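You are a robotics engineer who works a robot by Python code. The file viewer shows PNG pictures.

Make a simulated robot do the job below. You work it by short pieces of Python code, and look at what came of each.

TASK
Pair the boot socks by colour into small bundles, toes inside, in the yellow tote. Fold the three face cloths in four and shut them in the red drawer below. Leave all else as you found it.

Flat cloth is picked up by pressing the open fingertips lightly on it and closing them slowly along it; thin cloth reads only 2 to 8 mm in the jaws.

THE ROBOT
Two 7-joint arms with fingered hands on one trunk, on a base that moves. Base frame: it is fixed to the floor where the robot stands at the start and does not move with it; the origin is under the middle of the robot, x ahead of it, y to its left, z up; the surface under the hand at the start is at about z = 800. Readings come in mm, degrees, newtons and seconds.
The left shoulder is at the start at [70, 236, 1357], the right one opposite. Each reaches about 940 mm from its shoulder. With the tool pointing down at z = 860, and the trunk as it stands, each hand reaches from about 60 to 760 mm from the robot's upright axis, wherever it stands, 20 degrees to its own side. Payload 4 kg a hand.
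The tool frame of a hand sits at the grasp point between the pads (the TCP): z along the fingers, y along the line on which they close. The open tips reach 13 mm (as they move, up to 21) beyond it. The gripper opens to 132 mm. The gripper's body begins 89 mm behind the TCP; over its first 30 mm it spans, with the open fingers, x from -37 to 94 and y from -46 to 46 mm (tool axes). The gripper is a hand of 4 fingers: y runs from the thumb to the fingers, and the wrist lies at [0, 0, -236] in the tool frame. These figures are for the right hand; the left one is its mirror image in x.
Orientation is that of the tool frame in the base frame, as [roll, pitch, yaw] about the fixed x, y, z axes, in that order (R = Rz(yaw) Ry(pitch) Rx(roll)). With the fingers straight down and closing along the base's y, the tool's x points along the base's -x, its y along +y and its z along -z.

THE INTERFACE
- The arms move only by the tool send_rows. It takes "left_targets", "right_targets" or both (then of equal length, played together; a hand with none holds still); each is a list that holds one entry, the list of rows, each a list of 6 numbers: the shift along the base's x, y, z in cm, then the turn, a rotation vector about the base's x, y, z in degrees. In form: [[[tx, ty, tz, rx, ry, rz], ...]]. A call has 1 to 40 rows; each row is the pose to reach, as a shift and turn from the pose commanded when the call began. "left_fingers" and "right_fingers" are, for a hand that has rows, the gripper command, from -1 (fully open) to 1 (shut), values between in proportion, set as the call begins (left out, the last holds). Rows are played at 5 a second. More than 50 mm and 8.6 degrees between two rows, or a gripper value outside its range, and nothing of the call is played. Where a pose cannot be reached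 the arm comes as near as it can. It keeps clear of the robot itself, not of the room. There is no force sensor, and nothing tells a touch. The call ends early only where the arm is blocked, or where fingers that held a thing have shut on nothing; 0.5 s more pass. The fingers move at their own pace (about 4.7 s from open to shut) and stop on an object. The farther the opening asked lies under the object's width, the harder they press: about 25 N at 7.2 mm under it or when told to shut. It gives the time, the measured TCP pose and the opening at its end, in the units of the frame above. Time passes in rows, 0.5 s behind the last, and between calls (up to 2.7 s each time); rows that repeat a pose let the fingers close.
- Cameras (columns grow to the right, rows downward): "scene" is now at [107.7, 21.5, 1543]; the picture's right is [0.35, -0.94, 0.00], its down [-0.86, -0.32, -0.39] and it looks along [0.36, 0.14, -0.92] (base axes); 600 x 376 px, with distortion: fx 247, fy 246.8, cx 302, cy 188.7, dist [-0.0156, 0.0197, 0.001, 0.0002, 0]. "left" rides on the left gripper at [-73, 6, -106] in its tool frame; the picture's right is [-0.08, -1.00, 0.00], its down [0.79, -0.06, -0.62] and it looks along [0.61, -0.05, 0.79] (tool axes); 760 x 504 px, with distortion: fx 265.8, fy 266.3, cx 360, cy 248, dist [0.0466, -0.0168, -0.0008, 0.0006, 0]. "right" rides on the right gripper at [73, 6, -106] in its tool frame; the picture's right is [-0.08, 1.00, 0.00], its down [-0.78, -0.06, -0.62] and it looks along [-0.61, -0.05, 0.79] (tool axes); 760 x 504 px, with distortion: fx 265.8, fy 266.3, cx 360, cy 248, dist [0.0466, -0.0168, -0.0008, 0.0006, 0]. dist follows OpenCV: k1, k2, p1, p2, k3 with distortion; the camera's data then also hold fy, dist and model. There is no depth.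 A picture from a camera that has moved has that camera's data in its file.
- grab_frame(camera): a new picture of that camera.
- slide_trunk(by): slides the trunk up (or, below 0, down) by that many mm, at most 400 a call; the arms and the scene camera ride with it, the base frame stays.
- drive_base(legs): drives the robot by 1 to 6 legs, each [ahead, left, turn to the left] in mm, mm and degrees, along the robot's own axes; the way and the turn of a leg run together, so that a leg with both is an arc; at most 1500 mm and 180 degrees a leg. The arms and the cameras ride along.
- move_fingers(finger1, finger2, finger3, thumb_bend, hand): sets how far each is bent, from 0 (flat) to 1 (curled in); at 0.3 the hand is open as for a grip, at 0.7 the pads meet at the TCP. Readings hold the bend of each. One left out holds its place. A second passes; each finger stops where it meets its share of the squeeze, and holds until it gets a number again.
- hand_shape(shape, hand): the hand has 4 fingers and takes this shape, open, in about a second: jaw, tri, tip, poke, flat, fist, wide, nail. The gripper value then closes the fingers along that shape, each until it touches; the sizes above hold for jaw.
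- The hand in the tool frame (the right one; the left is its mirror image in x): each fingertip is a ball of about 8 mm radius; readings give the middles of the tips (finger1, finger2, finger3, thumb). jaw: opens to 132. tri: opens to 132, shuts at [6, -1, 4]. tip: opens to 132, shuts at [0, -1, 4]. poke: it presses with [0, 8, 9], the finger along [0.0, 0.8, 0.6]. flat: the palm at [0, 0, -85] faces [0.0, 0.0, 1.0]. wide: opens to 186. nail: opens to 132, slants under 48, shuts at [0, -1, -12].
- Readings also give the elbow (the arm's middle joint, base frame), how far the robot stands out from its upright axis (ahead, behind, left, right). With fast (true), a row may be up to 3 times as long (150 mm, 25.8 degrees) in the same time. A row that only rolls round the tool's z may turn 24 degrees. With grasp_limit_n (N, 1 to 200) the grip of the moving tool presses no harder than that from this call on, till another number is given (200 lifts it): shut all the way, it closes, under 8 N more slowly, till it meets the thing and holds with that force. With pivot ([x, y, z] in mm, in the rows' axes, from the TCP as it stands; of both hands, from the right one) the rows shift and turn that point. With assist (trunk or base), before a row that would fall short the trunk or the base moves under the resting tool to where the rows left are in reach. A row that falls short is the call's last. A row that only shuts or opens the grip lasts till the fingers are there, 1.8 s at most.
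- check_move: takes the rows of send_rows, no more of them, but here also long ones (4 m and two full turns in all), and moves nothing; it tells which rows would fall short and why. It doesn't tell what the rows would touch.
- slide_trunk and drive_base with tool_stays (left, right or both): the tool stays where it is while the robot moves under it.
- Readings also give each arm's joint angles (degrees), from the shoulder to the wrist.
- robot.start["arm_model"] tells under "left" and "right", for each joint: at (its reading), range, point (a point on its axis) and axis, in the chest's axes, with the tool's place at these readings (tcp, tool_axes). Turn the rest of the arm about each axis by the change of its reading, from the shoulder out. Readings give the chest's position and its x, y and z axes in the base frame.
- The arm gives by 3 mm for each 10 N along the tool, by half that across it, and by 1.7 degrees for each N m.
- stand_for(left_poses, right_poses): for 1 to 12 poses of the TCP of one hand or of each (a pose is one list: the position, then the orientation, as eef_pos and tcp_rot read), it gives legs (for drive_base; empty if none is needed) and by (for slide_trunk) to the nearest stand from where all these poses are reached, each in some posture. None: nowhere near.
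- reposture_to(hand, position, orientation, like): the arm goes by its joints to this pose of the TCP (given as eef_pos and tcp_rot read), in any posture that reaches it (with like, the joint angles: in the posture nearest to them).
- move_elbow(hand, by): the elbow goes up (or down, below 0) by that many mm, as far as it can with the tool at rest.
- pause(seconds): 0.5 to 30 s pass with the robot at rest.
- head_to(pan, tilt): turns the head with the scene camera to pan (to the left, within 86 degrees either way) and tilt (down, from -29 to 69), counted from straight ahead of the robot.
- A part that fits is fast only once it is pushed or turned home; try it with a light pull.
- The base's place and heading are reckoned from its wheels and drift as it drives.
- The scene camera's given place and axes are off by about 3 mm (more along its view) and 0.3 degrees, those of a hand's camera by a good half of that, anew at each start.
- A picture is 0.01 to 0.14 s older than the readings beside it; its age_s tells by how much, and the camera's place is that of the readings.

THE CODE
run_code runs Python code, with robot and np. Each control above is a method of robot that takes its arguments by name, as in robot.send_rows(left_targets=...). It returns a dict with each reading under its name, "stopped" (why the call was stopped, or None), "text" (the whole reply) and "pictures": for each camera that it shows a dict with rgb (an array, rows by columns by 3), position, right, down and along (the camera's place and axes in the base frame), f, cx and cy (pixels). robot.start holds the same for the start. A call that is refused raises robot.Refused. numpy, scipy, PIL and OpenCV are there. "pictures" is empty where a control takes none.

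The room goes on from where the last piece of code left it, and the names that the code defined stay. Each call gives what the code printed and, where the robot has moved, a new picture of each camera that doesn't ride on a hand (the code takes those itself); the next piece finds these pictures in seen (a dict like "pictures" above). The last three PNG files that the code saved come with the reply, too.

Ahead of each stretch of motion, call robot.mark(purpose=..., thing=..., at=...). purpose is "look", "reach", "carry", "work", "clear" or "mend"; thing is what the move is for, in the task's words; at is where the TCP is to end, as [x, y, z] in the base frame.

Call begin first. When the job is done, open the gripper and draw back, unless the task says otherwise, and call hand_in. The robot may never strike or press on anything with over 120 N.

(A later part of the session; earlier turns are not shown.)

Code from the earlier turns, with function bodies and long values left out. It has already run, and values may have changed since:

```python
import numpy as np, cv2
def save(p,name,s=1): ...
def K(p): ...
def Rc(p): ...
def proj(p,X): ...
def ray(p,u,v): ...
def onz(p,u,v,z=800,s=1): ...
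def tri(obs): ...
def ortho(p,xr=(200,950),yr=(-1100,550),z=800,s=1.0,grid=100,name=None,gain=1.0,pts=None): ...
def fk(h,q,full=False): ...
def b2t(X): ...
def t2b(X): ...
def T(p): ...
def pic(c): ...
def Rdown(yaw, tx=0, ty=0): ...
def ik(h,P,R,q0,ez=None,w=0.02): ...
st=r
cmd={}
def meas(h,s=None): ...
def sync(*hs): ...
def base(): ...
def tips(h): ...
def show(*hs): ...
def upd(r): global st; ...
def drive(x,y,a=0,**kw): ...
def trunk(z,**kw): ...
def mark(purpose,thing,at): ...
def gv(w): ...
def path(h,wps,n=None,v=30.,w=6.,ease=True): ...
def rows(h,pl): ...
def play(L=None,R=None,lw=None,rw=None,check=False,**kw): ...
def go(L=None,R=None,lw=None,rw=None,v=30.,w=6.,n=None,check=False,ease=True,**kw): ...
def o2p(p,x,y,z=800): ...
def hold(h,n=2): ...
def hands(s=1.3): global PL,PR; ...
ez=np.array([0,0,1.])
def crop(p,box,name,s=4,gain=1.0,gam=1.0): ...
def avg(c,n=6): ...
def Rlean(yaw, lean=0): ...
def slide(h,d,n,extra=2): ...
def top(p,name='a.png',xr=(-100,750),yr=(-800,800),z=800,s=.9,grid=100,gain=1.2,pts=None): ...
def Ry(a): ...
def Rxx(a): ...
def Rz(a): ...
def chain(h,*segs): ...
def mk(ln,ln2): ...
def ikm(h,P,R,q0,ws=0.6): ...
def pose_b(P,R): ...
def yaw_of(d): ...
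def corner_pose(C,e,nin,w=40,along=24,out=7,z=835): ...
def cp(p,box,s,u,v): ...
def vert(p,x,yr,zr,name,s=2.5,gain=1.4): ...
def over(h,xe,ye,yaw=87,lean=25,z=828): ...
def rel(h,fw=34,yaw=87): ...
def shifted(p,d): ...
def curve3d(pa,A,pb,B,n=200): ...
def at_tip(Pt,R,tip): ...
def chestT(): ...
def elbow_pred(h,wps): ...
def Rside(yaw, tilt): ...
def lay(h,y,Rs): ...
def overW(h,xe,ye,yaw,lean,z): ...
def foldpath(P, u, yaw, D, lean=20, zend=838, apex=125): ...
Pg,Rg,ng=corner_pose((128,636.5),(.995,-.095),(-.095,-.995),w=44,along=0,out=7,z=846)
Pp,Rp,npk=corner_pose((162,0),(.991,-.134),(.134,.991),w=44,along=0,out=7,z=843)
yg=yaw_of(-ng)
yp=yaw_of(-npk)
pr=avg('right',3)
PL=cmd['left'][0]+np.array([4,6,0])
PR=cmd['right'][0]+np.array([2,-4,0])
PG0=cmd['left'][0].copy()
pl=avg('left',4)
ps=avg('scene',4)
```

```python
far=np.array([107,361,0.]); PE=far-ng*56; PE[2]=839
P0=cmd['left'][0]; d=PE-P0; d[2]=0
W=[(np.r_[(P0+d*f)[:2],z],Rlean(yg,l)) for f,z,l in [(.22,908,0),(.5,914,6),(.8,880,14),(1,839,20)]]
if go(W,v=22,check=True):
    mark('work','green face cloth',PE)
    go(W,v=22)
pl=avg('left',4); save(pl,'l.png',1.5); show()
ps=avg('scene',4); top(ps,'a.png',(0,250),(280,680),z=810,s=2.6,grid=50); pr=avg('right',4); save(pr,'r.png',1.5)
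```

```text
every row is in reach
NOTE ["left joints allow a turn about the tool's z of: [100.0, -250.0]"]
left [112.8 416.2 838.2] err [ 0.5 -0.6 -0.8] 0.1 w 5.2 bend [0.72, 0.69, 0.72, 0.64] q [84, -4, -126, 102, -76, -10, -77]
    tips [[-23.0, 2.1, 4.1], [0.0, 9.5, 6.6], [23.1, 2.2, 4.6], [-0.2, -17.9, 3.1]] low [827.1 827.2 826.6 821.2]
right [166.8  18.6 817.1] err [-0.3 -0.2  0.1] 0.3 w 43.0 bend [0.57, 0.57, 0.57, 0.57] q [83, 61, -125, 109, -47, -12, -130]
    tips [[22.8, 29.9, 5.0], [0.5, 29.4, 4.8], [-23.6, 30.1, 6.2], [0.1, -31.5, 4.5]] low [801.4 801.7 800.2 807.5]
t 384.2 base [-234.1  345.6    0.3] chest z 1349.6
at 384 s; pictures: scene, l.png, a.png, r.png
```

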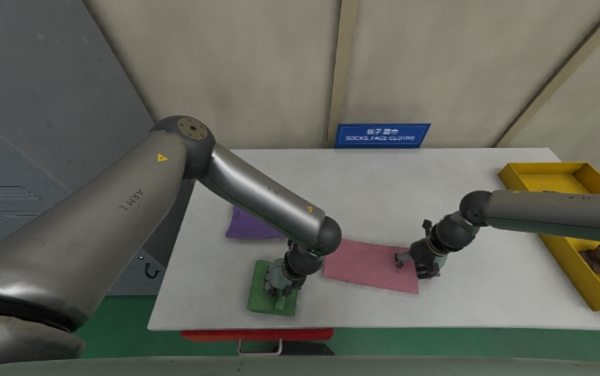

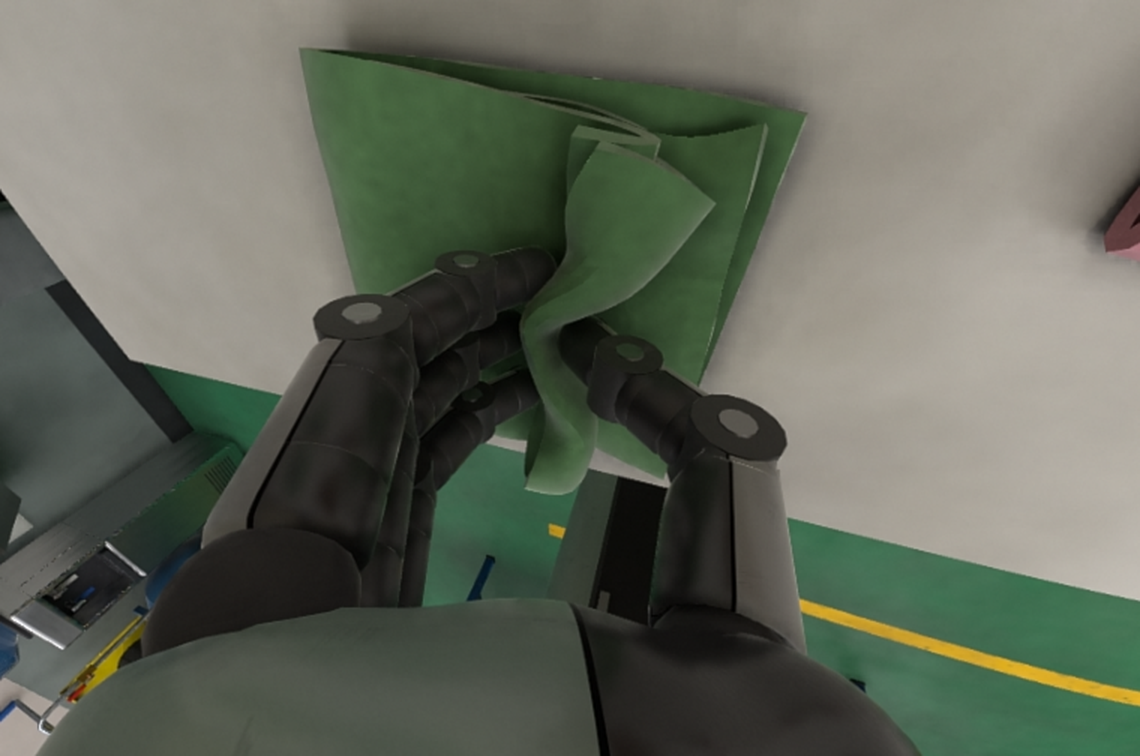

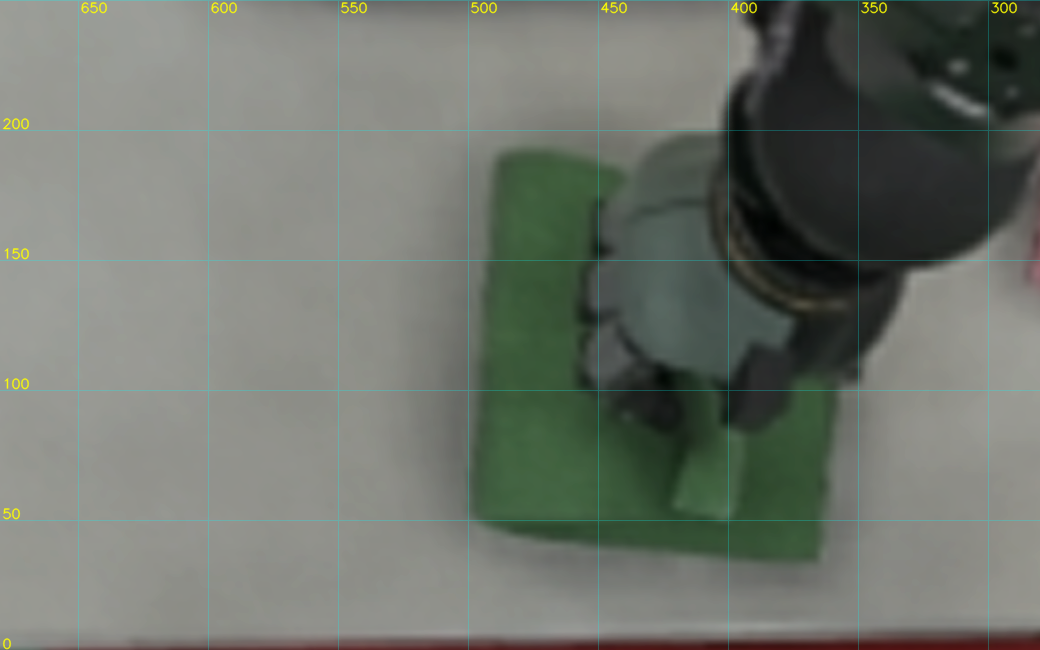

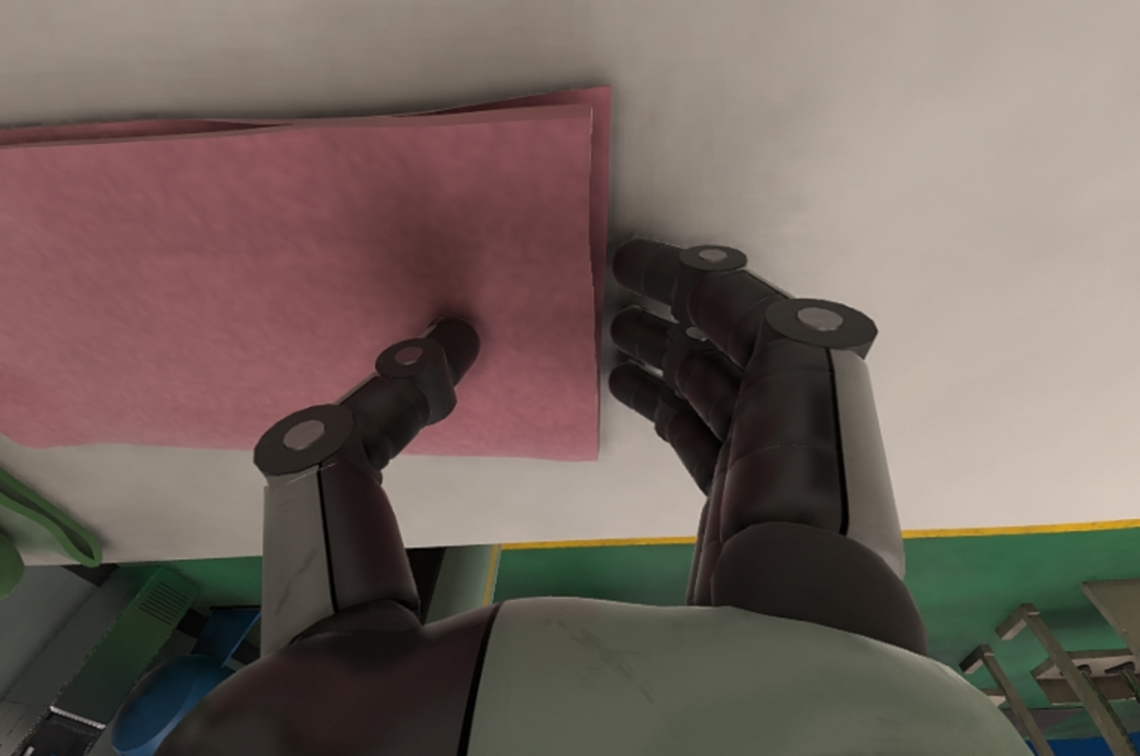

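```python
P=cmd['left'][0]
mark('clear','green face cloth',P+ng*40+ez*6)
go([(P+ng*40+ez*6,Rlean(yg,6))],n=10,ease=False,lw=58)
pl=avg('left',4); save(pl,'l.png',1.5); show()
ps=avg('scene',4); top(ps,'a.png',(0,250),(280,680),z=810,s=2.6,grid=50)
```

```text
NOTE ["left joints allow a turn about the tool's z of: [100.0, -260.0]"]
left [108.6 377.4 844.4] err [ 0.1  0.5 -0.6] 0.2 w 57.7 bend [0.53, 0.53, 0.52, 0.52] q [84, 4, -122, 109, -66, -15, -82]
    tips [[-22.7, 36.4, 5.3], [-0.4, 37.0, 5.2], [23.6, 36.7, 5.1], [-0.1, -39.0, 3.8]] low [834.9 835.  835.1 828.6]
right [166.9  18.4 817. ] err [-0.2 -0.4 -0. ] 0.2 w 43.8 bend [0.57, 0.57, 0.57, 0.57] q [83, 61, -125, 109, -47, -12, -130]
    tips [[22.8, 29.9, 5.0], [0.5, 29.4, 4.8], [-23.6, 30.1, 6.2], [0.4, -31.3, 3.9]] low [801.3 801.6 800.1 808. ]
t 387.1 base [-234.1  345.6    0.3] chest z 1349.6
at 387 s; pictures: scene, l.png, a.png
```

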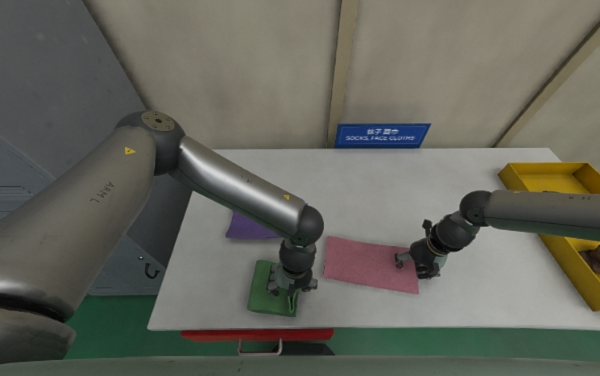

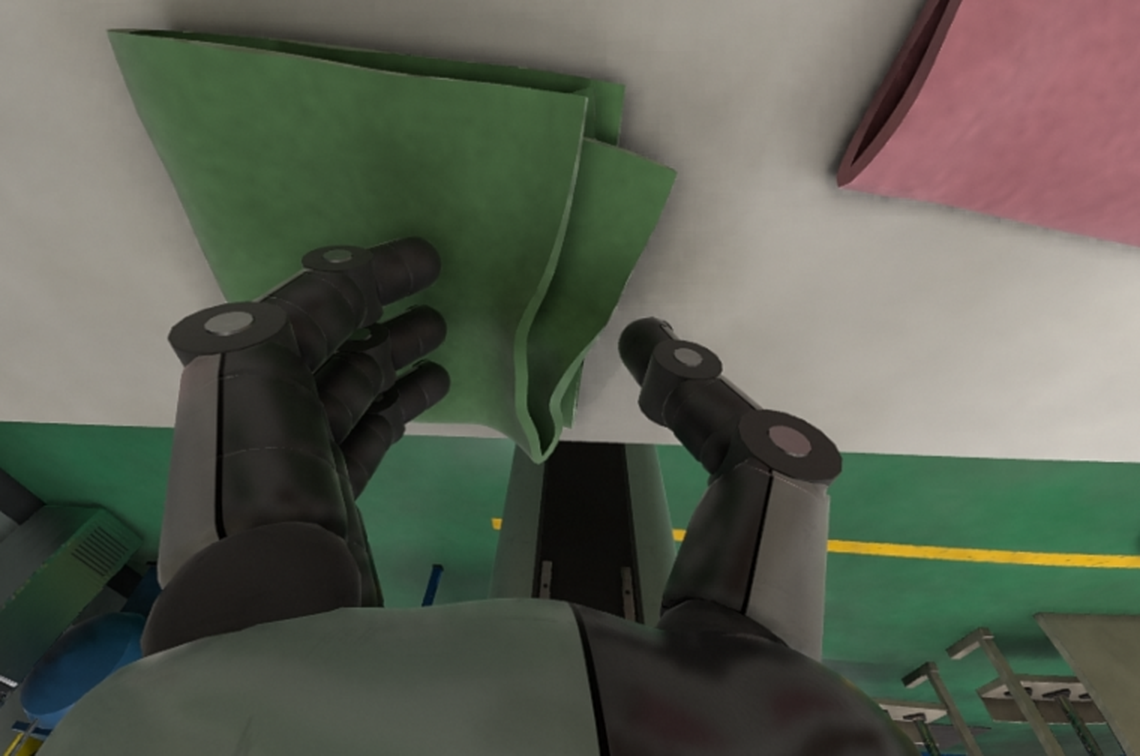

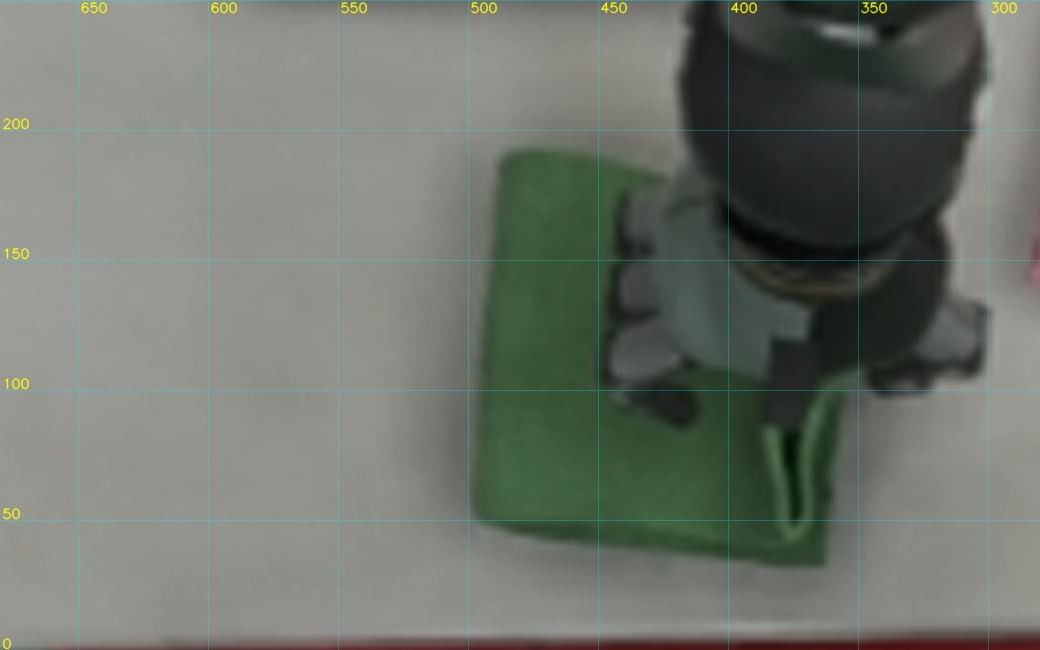

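```python
pl=avg('left',6); ps=avg('scene',6)
crop(pl,(230,20,480,330),'l.png',3.5,1.5); b=(235,250,325,325); crop(ps,b,'s.png',11,1.5); print(st['clock'])
print(tips('left'))
```

```text
387.1
[[134.8 411.8 842.9]
 [112.7 414.6 843. ]
 [ 88.7 416.6 843.1]
 [105.  339.2 836.6]]
at 387 s; pictures: l.png, s.png
```

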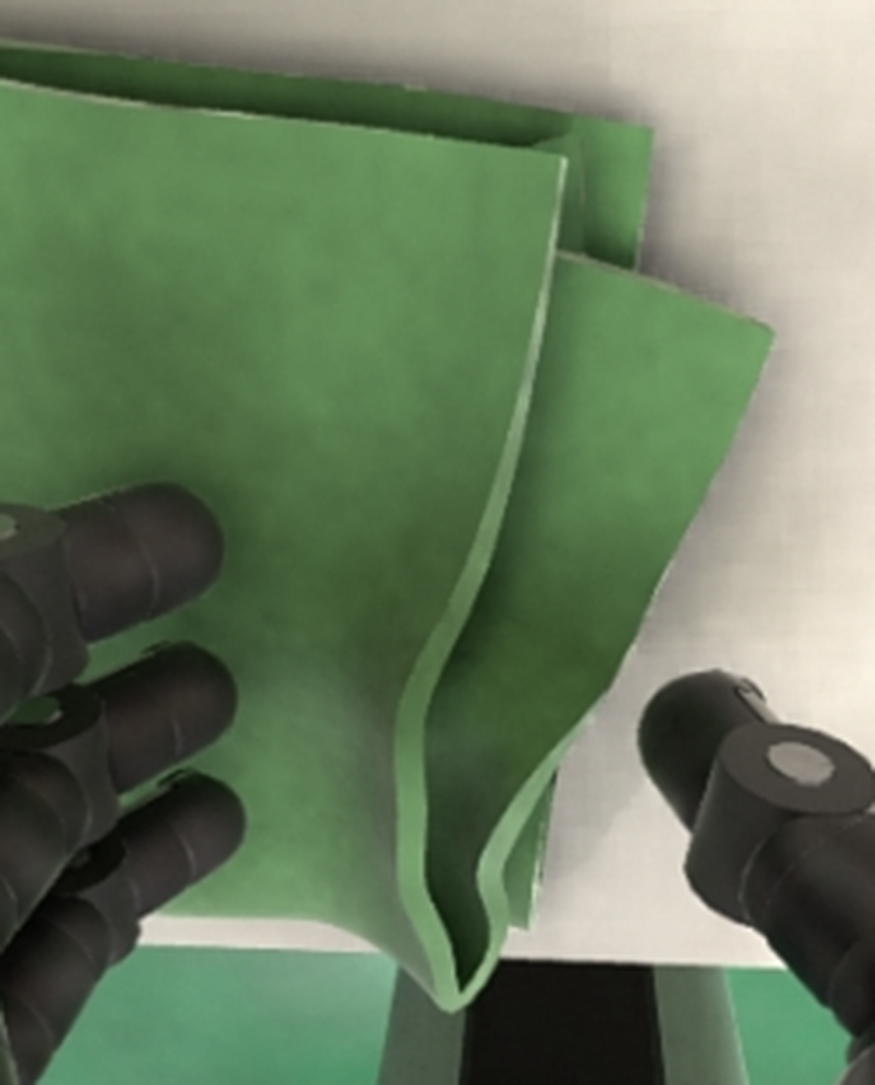

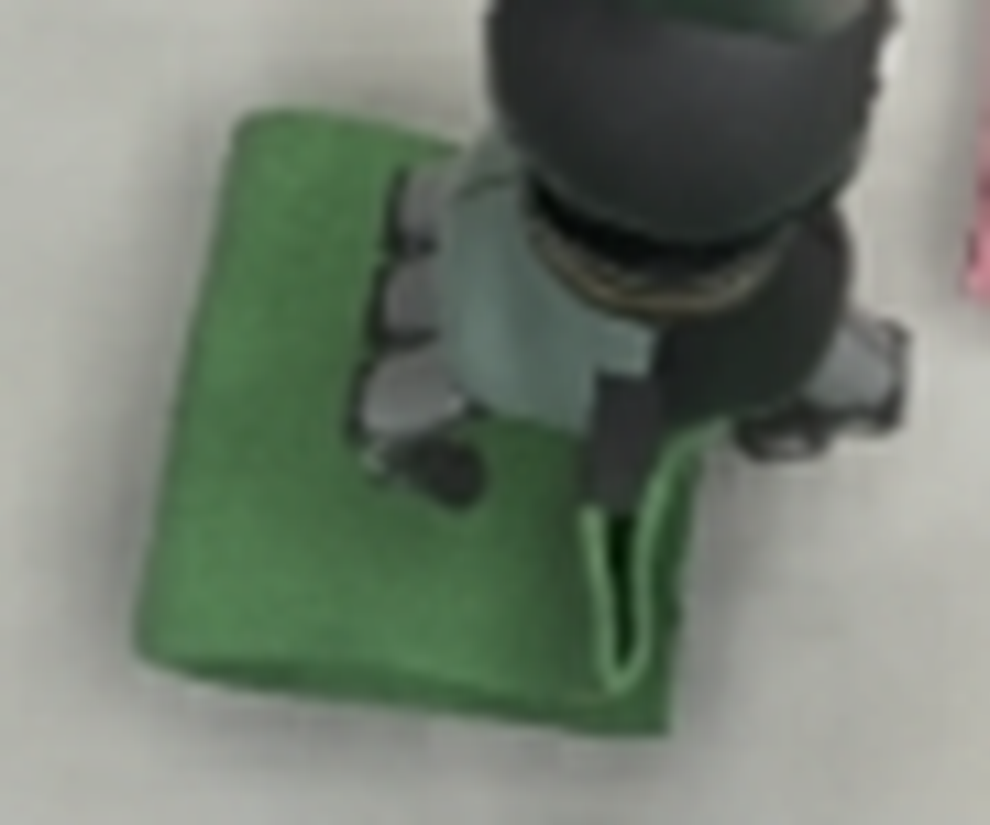

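```python
print(tri([cp(pl,(230,20),3.5,455,1005),cp(ps,b,11,617,688)]))
curve3d(pl,[cp(pl,(230,20),3.5,*q)[1:] for q in [(425,900),(410,800),(412,720)]],ps,[cp(ps,b,11,*q)[1:] for q in [(617,688),(603,620),(595,560),(588,510)]])
print(onz(*cp(pl,(230,20),3.5,775,332),810),onz(*cp(pl,(230,20),3.5,563,158),818),onz(*cp(pl,(230,20),3.5,653,128),804))
```

```text
(array([ 38.9, 377.3, 831.5]), [2.9, 2.9])
(array([ 77. , 382.8, 842.2]), [0.3, 0.3])
(array([ 82. , 385.8, 822.7]), [2.3, 2.3])
(array([ 86.8, 387.3, 804.4]), [2.8, 2.8])
[153.6 337.3 810. ] [173.4 366.2 818. ] [175.3 355.4 804. ]
at 387 s; pictures: none, as the robot has not moved
```

```python
Ppu,Rpu,npu=corner_pose((334,603),(1,-.02),(-.02,-1),w=44,along=0,out=8,z=848); ypu=yaw_of(-npu)
Lr=chain('left',([([76,366,838],Rlean(yg,6)),([64,345,835],Rlean(yg,6)),([62,322,835],Rlean(yg,6))],dict(n=9,ease=False)),
        ([([75,318,880],Rlean(yg,4)),([190,440,915],Rlean(yg,0)),(Ppu+ez*35+np.array([-12,-12,0]),Rlean(ypu,-4)),(Ppu,Rlean(ypu,-5))],dict(v=34)))
Rr_=slide('right',npk*14-ez*3,7,3)
if play(Lr,Rr_,check=True):
    mark('work','green face cloth',(62,322,835))
    play(Lr[:10],Rr_,rw=0,grasp_limit_n=12)
    pl=avg('left',2); save(pl,'b.png',1)
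    mark('reach','purple face cloth',Ppu)
    play(Lr[10:],lw=44)
    show()
pl=avg('left',3); pr=avg('right',3); ps=avg('scene',4)
save(pl,'l.png',1.5); save(pr,'r.png',1.5); top(ps,'a.png',(0,450),(-50,700),z=812,s=1.7,grid=50)
```

```text
every row is in reach
NOTE ["left joints allow a turn about the tool's z of: [110.0, -250.0]", "right joints allow a turn about the tool's z of: [310.0, -50.0]"]
NOTE ["left joints allow a turn about the tool's z of: [50.0, -320.0]"]
left [333.9 581.3 847. ] err [ 0.4  0.3 -1. ] 0.2 w 43.8 bend [0.57, 0.57, 0.57, 0.57] q [88, 33, -124, 80, -51, 7, -132]
    tips [[-22.9, 30.2, 4.9], [0.8, 29.9, 5.0], [22.1, 29.9, 5.2], [0.5, -31.1, 3.1]] low [831.6 831.5 831.2 838.6]
right [169.4  33.2 815.9] err [0.4 0.5 1.9] 0.4 w 4.5 bend [0.72, 0.69, 0.73, 0.65] q [82, 59, -124, 109, -47, -13, -128]
    tips [[23.1, 4.5, 4.9], [0.2, 9.1, 5.9], [-22.8, -0.6, 4.8], [0.0, -17.9, 4.3]] low [802.6 801.2 803.2 805.3]
t 393.9 base [-234.1  345.6    0.3] chest z 1350.1
at 394 s; pictures: scene, l.png, r.png, a.png
```

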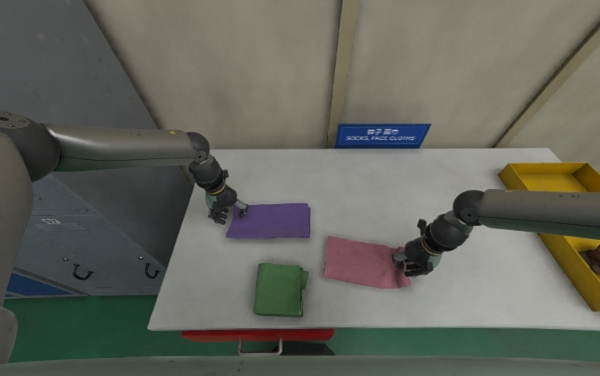

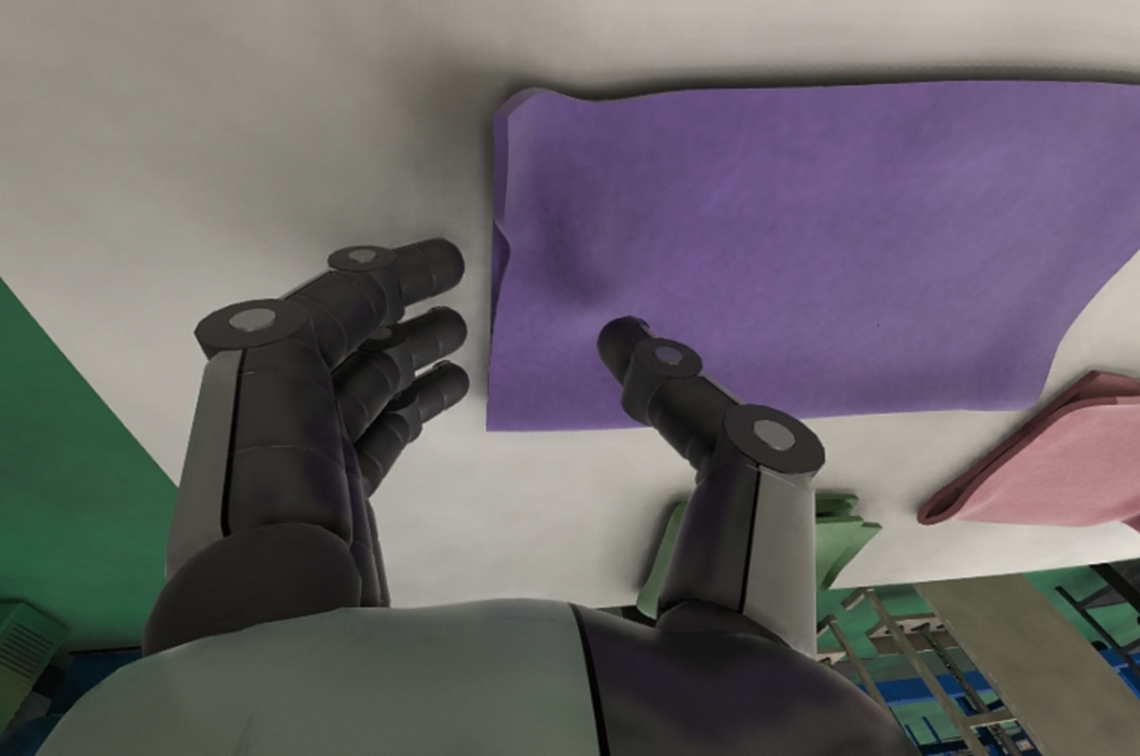

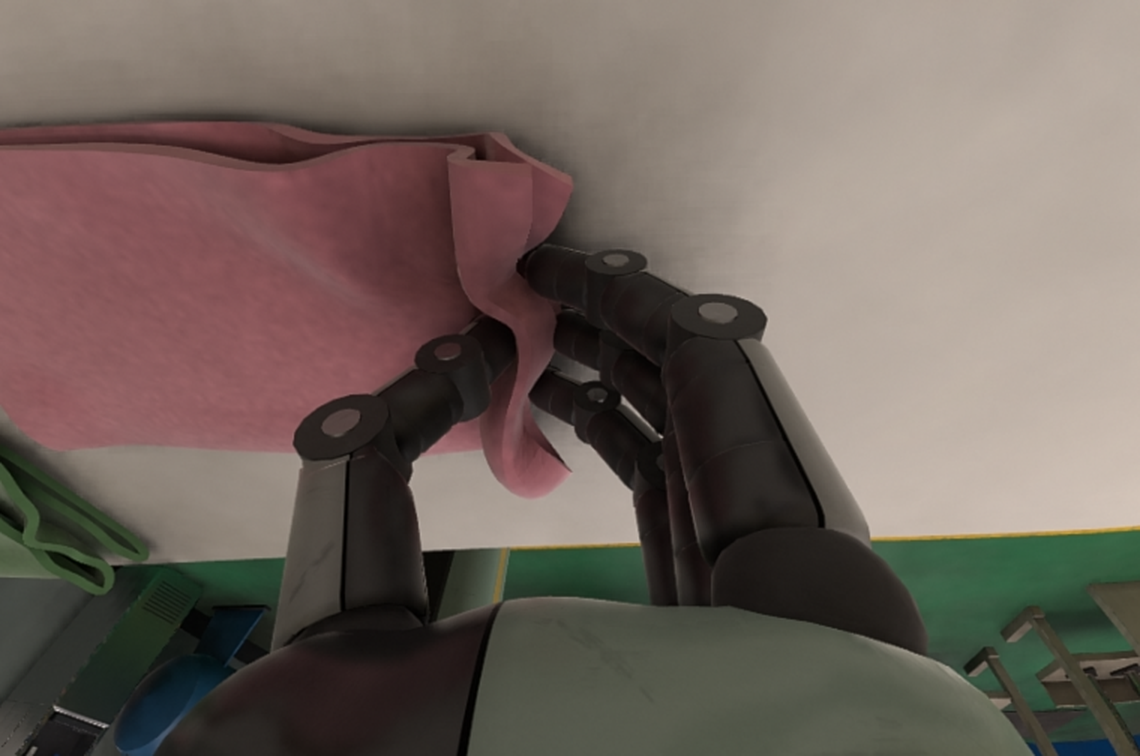

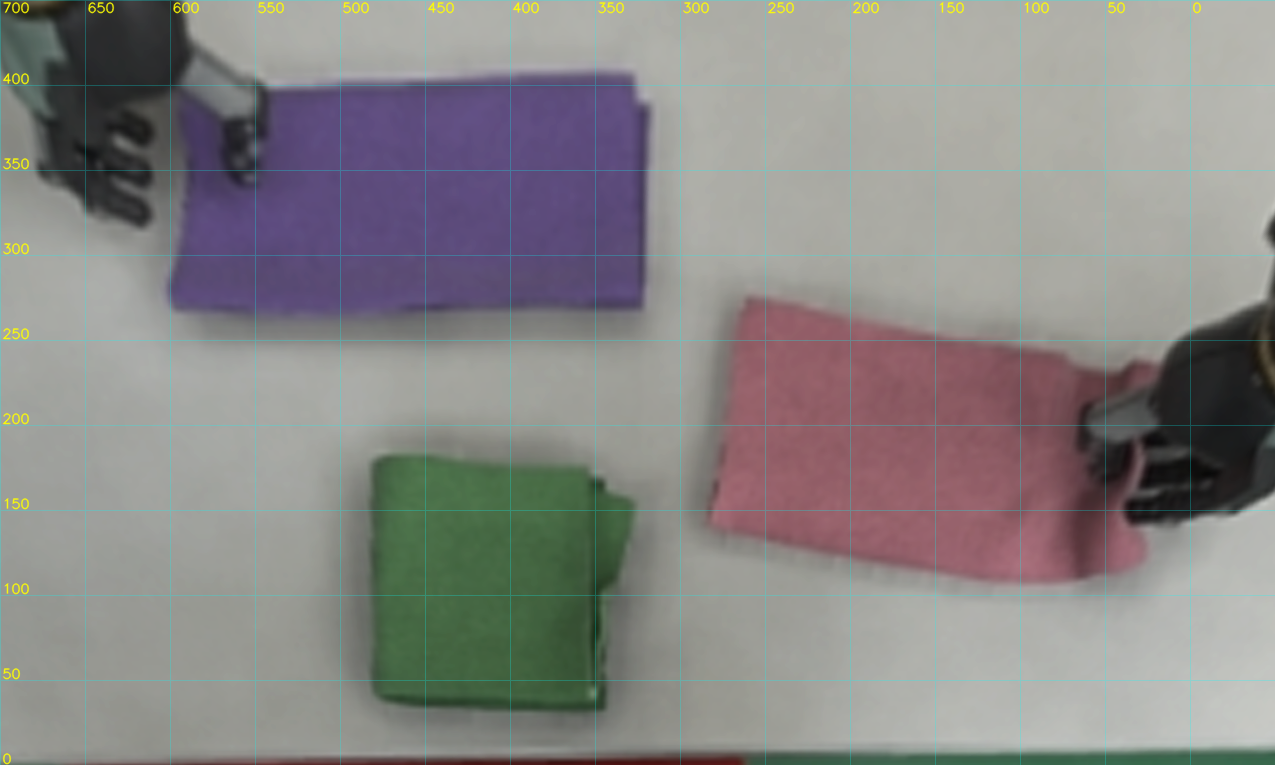

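```python
e1=onz(pl,493,260,804,1.5); e2=onz(pl,487,430,812,1.5); e3=onz(pl,494,110,810,1.5); print(e1,e2,e3); print(tips('left'))
yedge=np.interp(334,[e2[0],e1[0]],[e2[1],e1[1]]); dy=yedge+8-tips('left')[1][1]; print(yedge,dy)
PL=cmd['left'][0]+np.array([2,dy,0]); PL[2]=818.5
PP0=cmd['right'][0].copy()
mark('work','pink face cloth',PP0+npk*185+ez*22)
go([PL+ez*12,PL],[(PP0+npk*2+ez*18,Rlean(yp,-5)),(PP0+npk*18+ez*58,Rlean(yp,-3))],n=5)
pl=avg('left',3); pr=avg('right',3); show()
save(pl,'l.png',1.5); save(pr,'r.png',1.5)
```

```text
[345.8 596.  804. ] [260.5 600.4 812. ] [394.  594.8 810. ]
[[357.5 610.5 839.6]
 [333.8 610.7 839.5]
 [312.5 611.1 839.2]
 [332.8 550.1 846.6]]
596.6270741121074 -6.087943484299672
NOTE ["left joints allow a turn about the tool's z of: [50.0, -330.0]", "right joints allow a turn about the tool's z of: [290.0, -50.0]"]
left [336.7 574.8 820.1] err [ 1.1 -0.1  1.6] 0.2 w 44.1 bend [0.57, 0.57, 0.57, 0.57] q [85, 30, -125, 76, -49, 7, -133]
    tips [[-22.9, 30.2, 4.9], [0.8, 29.9, 5.0], [22.1, 29.9, 5.2], [0.5, -31.1, 3.1]] low [804.7 804.6 804.4 811.6]
right [171.6  51.  871.9] err [ 0.2  0.5 -0.1] 0.2 w 3.8 bend [0.72, 0.69, 0.73, 0.65] q [88, 59, -121, 116, -58, -14, -119]
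    tips [[22.9, 1.6, 3.5], [0.2, 9.1, 5.9], [-22.8, -0.6, 4.8], [0.4, -16.2, 3.9]] low [860.4 857.5 859.1 860.9]
t 396.1 base [-234.1  345.6    0.3] chest z 1350.1
at 396 s; pictures: scene, l.png, r.png
```

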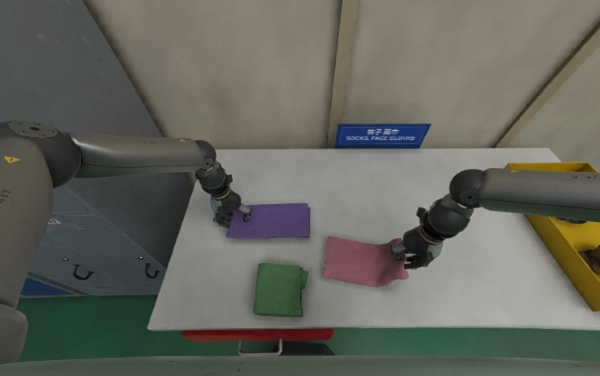

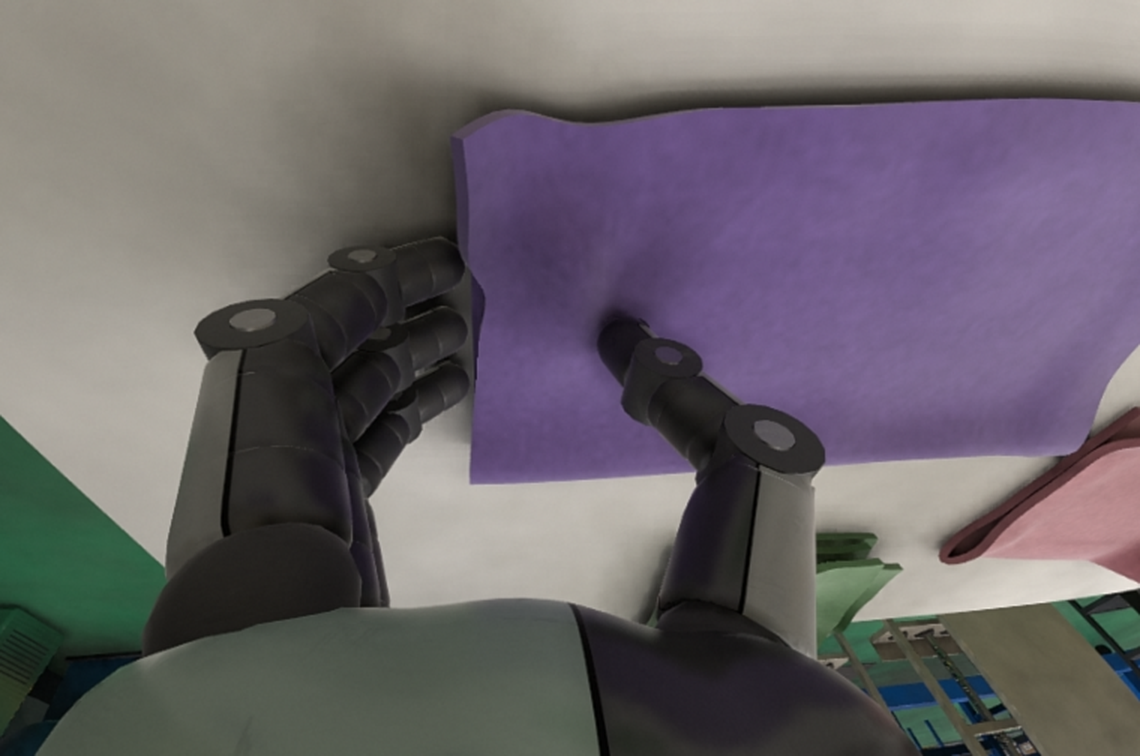

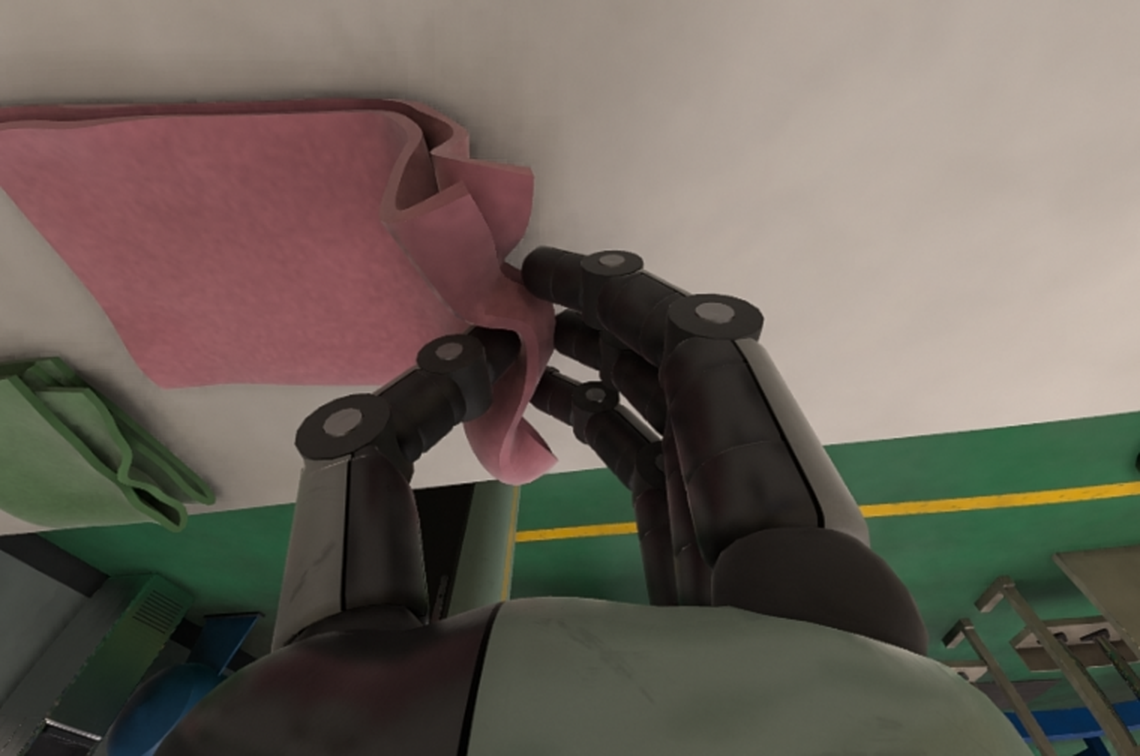

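```python
far=np.array([208,272,0.]); PE=far-npk*55; PE[2]=836
P0=cmd['right'][0]; d=PE-P0; d[2]=0
W=[(np.r_[(P0+d*f)[:2],z],Rlean(yp,l)) for f,z,l in [(.22,906,0),(.5,912,6),(.8,878,14),(1,836,20)]]
Rr_=path('right',W,v=22)
PLc,RLc=cmd['left']
Lr=[(PLc+npu*14*min(1,i/7)-ez*(2+2*min(1,i/7)),RLc) for i in range(1,len(Rr_)+1)]
if play(Lr,Rr_,check=True):
    mark('work','pink face cloth',PE)
    play(Lr,Rr_,lw=0,grasp_limit_n=12)
pl=avg('left',4); save(pl,'l.png',1.5); show()
ps=avg('scene',4); top(ps,'a.png',(50,330),(-20,380),z=810,s=2.6,grid=50); pr=avg('right',4); save(pr,'r.png',1.5)
```

```text
every row is in reach
NOTE ["left joints allow a turn about the tool's z of: [50.0, -330.0]", "right joints allow a turn about the tool's z of: [260.0, -90.0]"]
left [337.4 561.6 817.7] err [2.1 0.7 3.2] 0.5 w 9.8 bend [0.73, 0.72, 0.72, 0.61] q [84, 29, -124, 75, -49, 7, -132]
    tips [[-23.5, 0.3, 5.1], [-0.4, 4.5, 6.2], [23.2, 3.1, 4.1], [-0.3, -22.1, 2.9]] low [804.7 803.1 805.2 808.9]
right [200.7 217.1 836.2] err [ 0.1 -0.4  0.2] 0.1 w 3.8 bend [0.72, 0.69, 0.73, 0.65] q [84, 7, -123, 90, -76, -6, -86]
    tips [[22.9, 1.6, 3.5], [-0.1, 8.4, 6.9], [-22.8, -0.6, 4.8], [0.3, -15.7, 2.8]] low [825.5 824.6 823.4 820.2]
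t 399.8 base [-234.1  345.5    0.3] chest z 1349.3
at 400 s; pictures: scene, l.png, a.png, r.png
```

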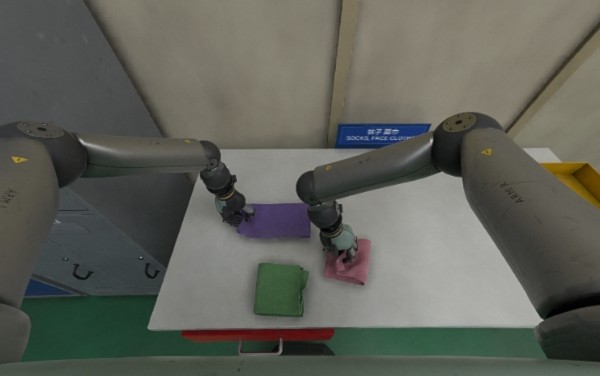

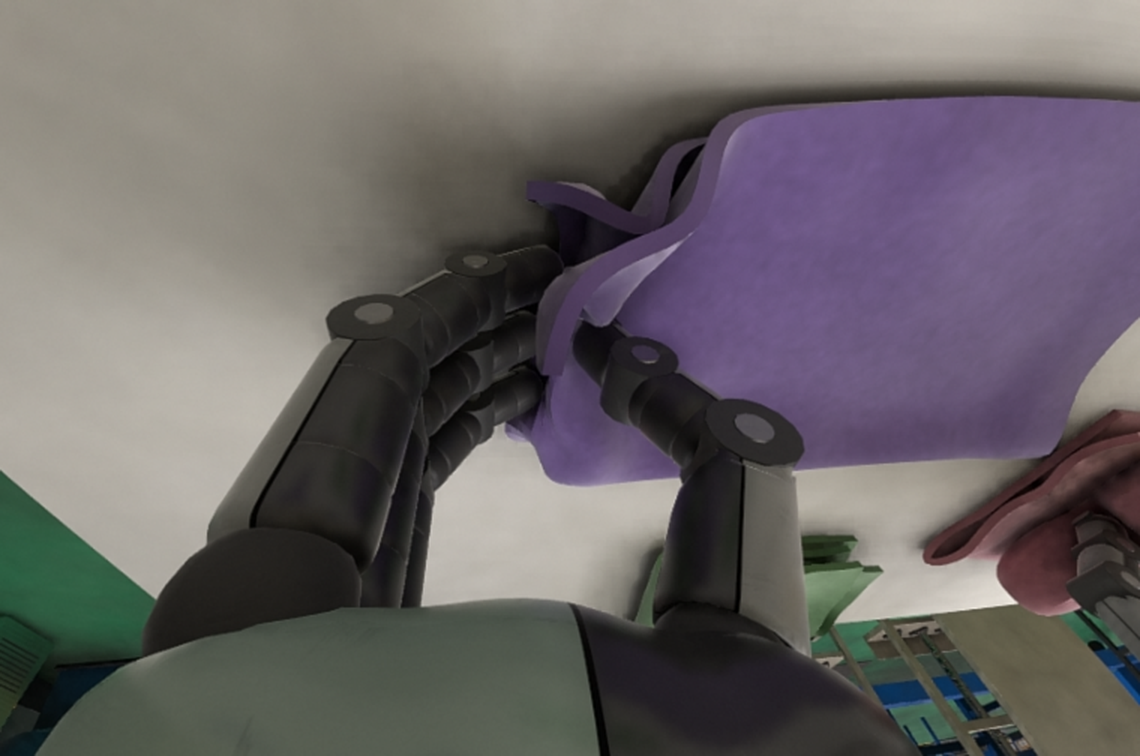

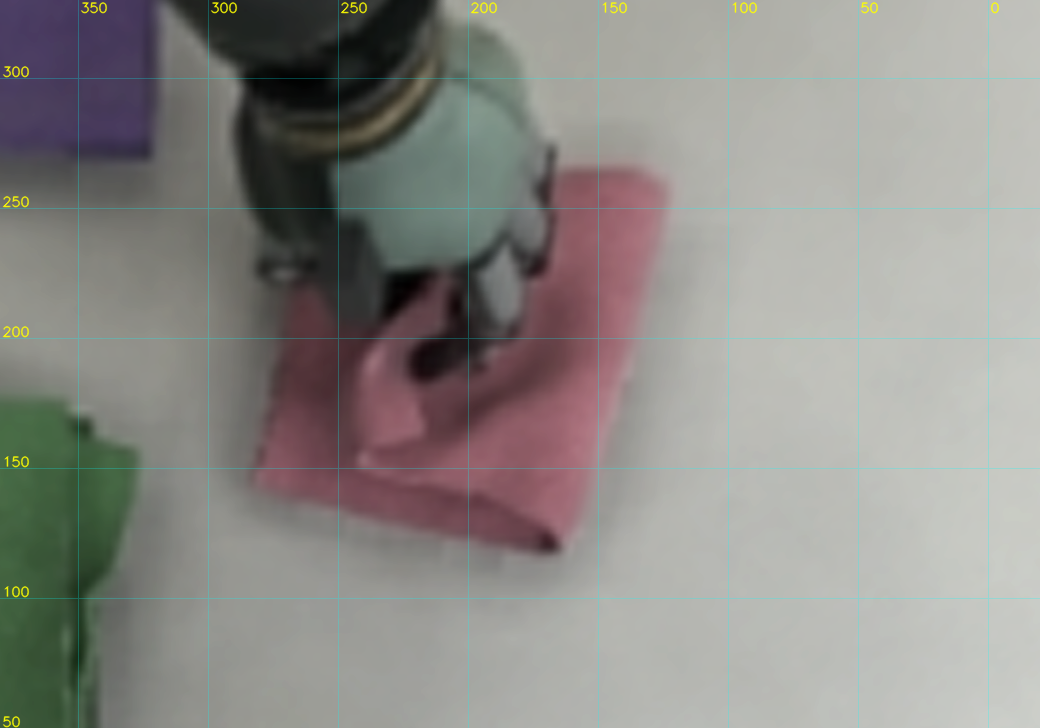

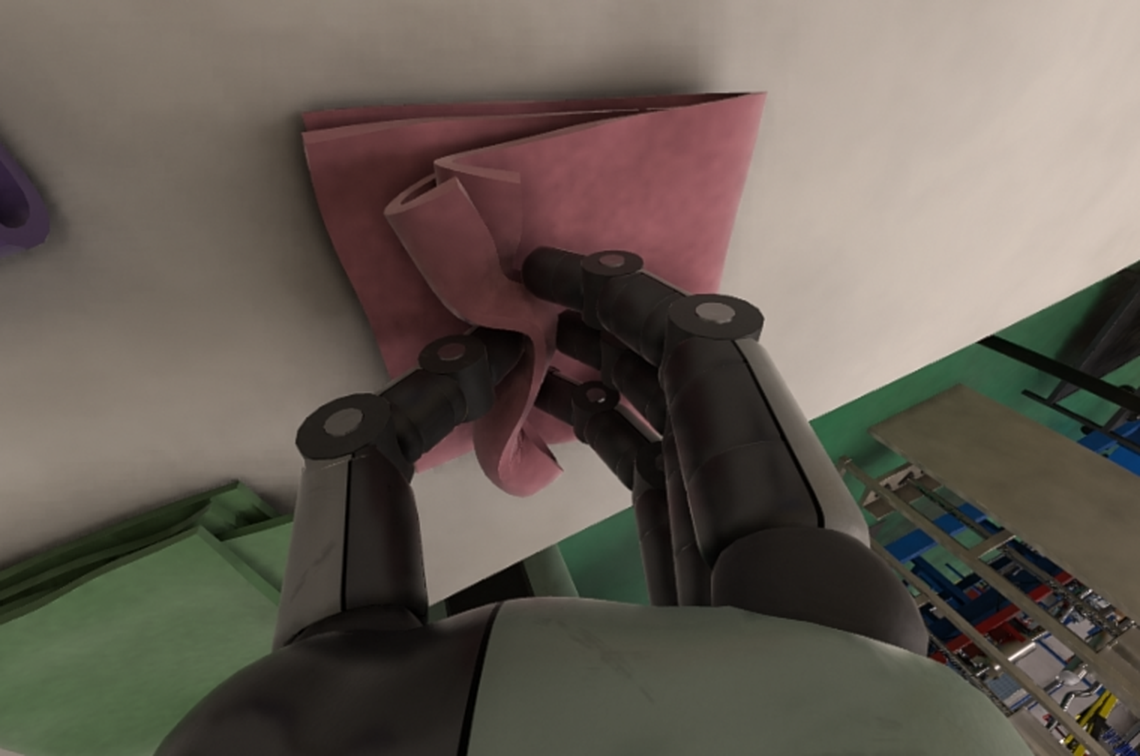

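```python
print('fold far',onz(pr,766,93,815,1.5),'corner far',onz(pr,303,113,804,1.5),'corner near',onz(pr,413,472,808,1.5))
ps=avg('scene',8); b=(310,225,390,295); crop(ps,b,'s.png',13,1.4)
crop(pr,(180,40,530,350),'r.png',3.2,1.7)
```

```text
fold far [245.2 120.2 815. ] corner far [272.  253.4 804. ] corner near [140.9 281.1 808. ]
at 400 s; pictures: s.png, r.png
```

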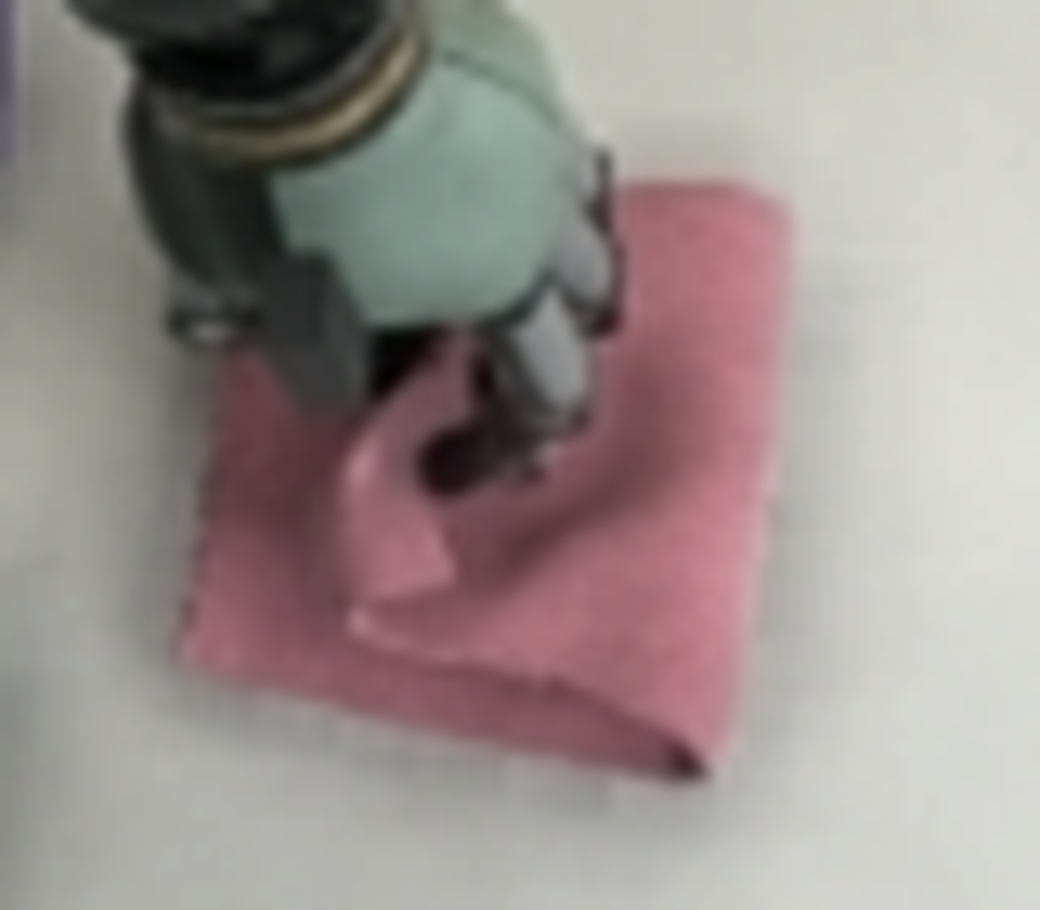

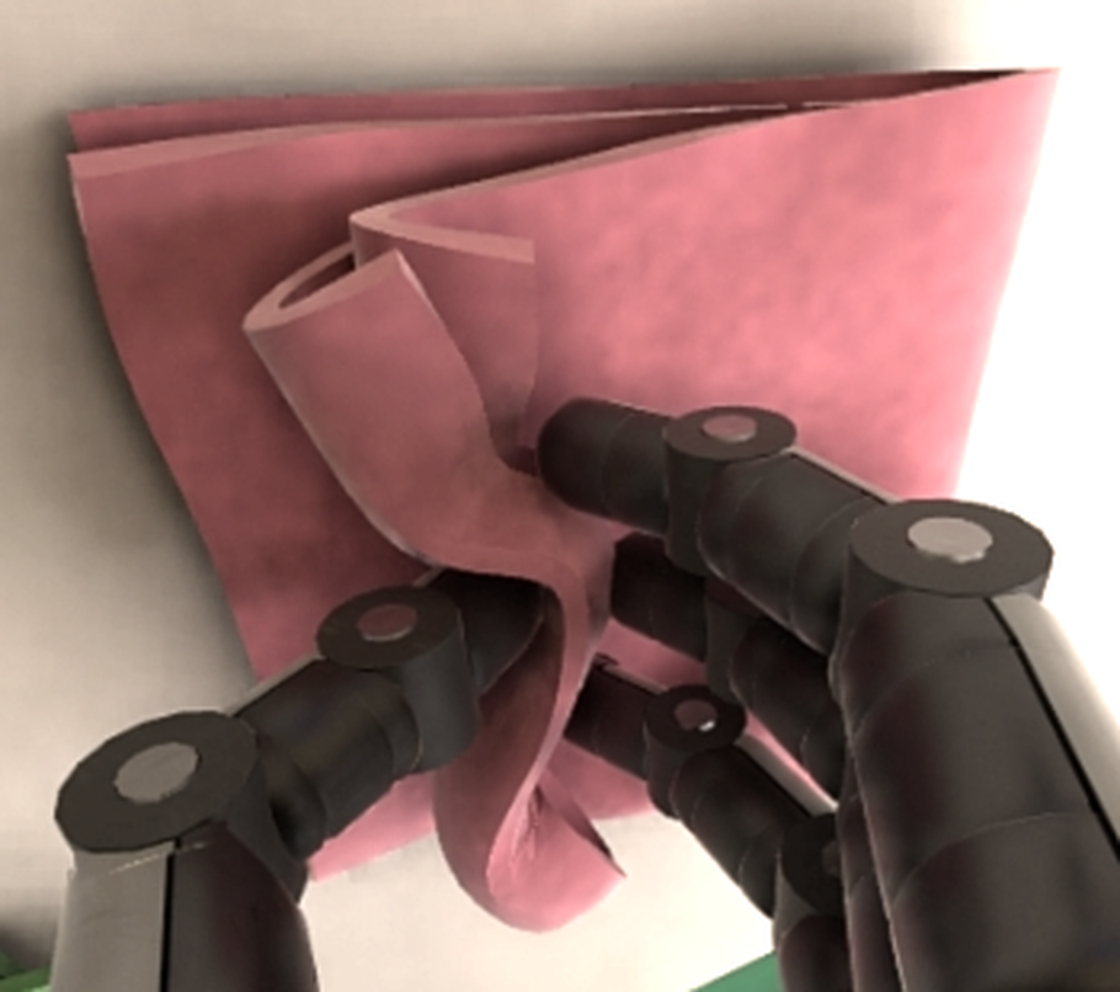

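```python
P=cmd['right'][0]; PU0=cmd['left'][0].copy()
Rr_=path('right',[(P+npk*38+ez*8+np.array([-4,0,0]),Rlean(yp,6))],n=10,ease=False)
Lr=path('left',[(PU0+npu*2+ez*18,Rlean(ypu,-5)),(PU0+npu*18+ez*58,Rlean(ypu,-3))],n=10)
mark('clear','pink face cloth',Rr_[-1][0])
play(Lr,Rr_,rw=58)
pl=avg('left',4); save(pl,'l.png',1.5); show()
ps=avg('scene',4); top(ps,'a.png',(50,450),(50,650),z=810,s=2,grid=50); pr=avg('right',4); save(pr,'r.png',1.5)
```

```text
NOTE ["left joints allow a turn about the tool's z of: [60.0, -310.0]", "right joints allow a turn about the tool's z of: [270.0, -90.0]"]
left [336.  544.2 871.5] err [ 1.1  1.2 -1. ] 0.1 w 7.0 bend [0.74, 0.71, 0.73, 0.62] q [90, 29, -122, 82, -56, 6, -126]
    tips [[-23.4, -3.7, 4.3], [-0.4, 4.5, 6.2], [24.0, 0.4, 4.0], [-0.4, -21.0, 2.6]] low [859.4 857.1 859.4 862. ]
right [202.1 255.5 844. ] err [ 0.4  0.4 -0. ] 0.2 w 58.4 bend [0.52, 0.52, 0.52, 0.52] q [84, 16, -119, 99, -66, -10, -89]
    tips [[22.4, 36.4, 4.9], [0.1, 37.0, 4.6], [-22.9, 36.5, 4.5], [-0.1, -39.2, 4.3]] low [834.8 835.2 835.3 827.7]
t 402.4 base [-234.1  345.6    0.3] chest z 1349.2
at 402 s; pictures: scene, l.png, a.png, r.png
```

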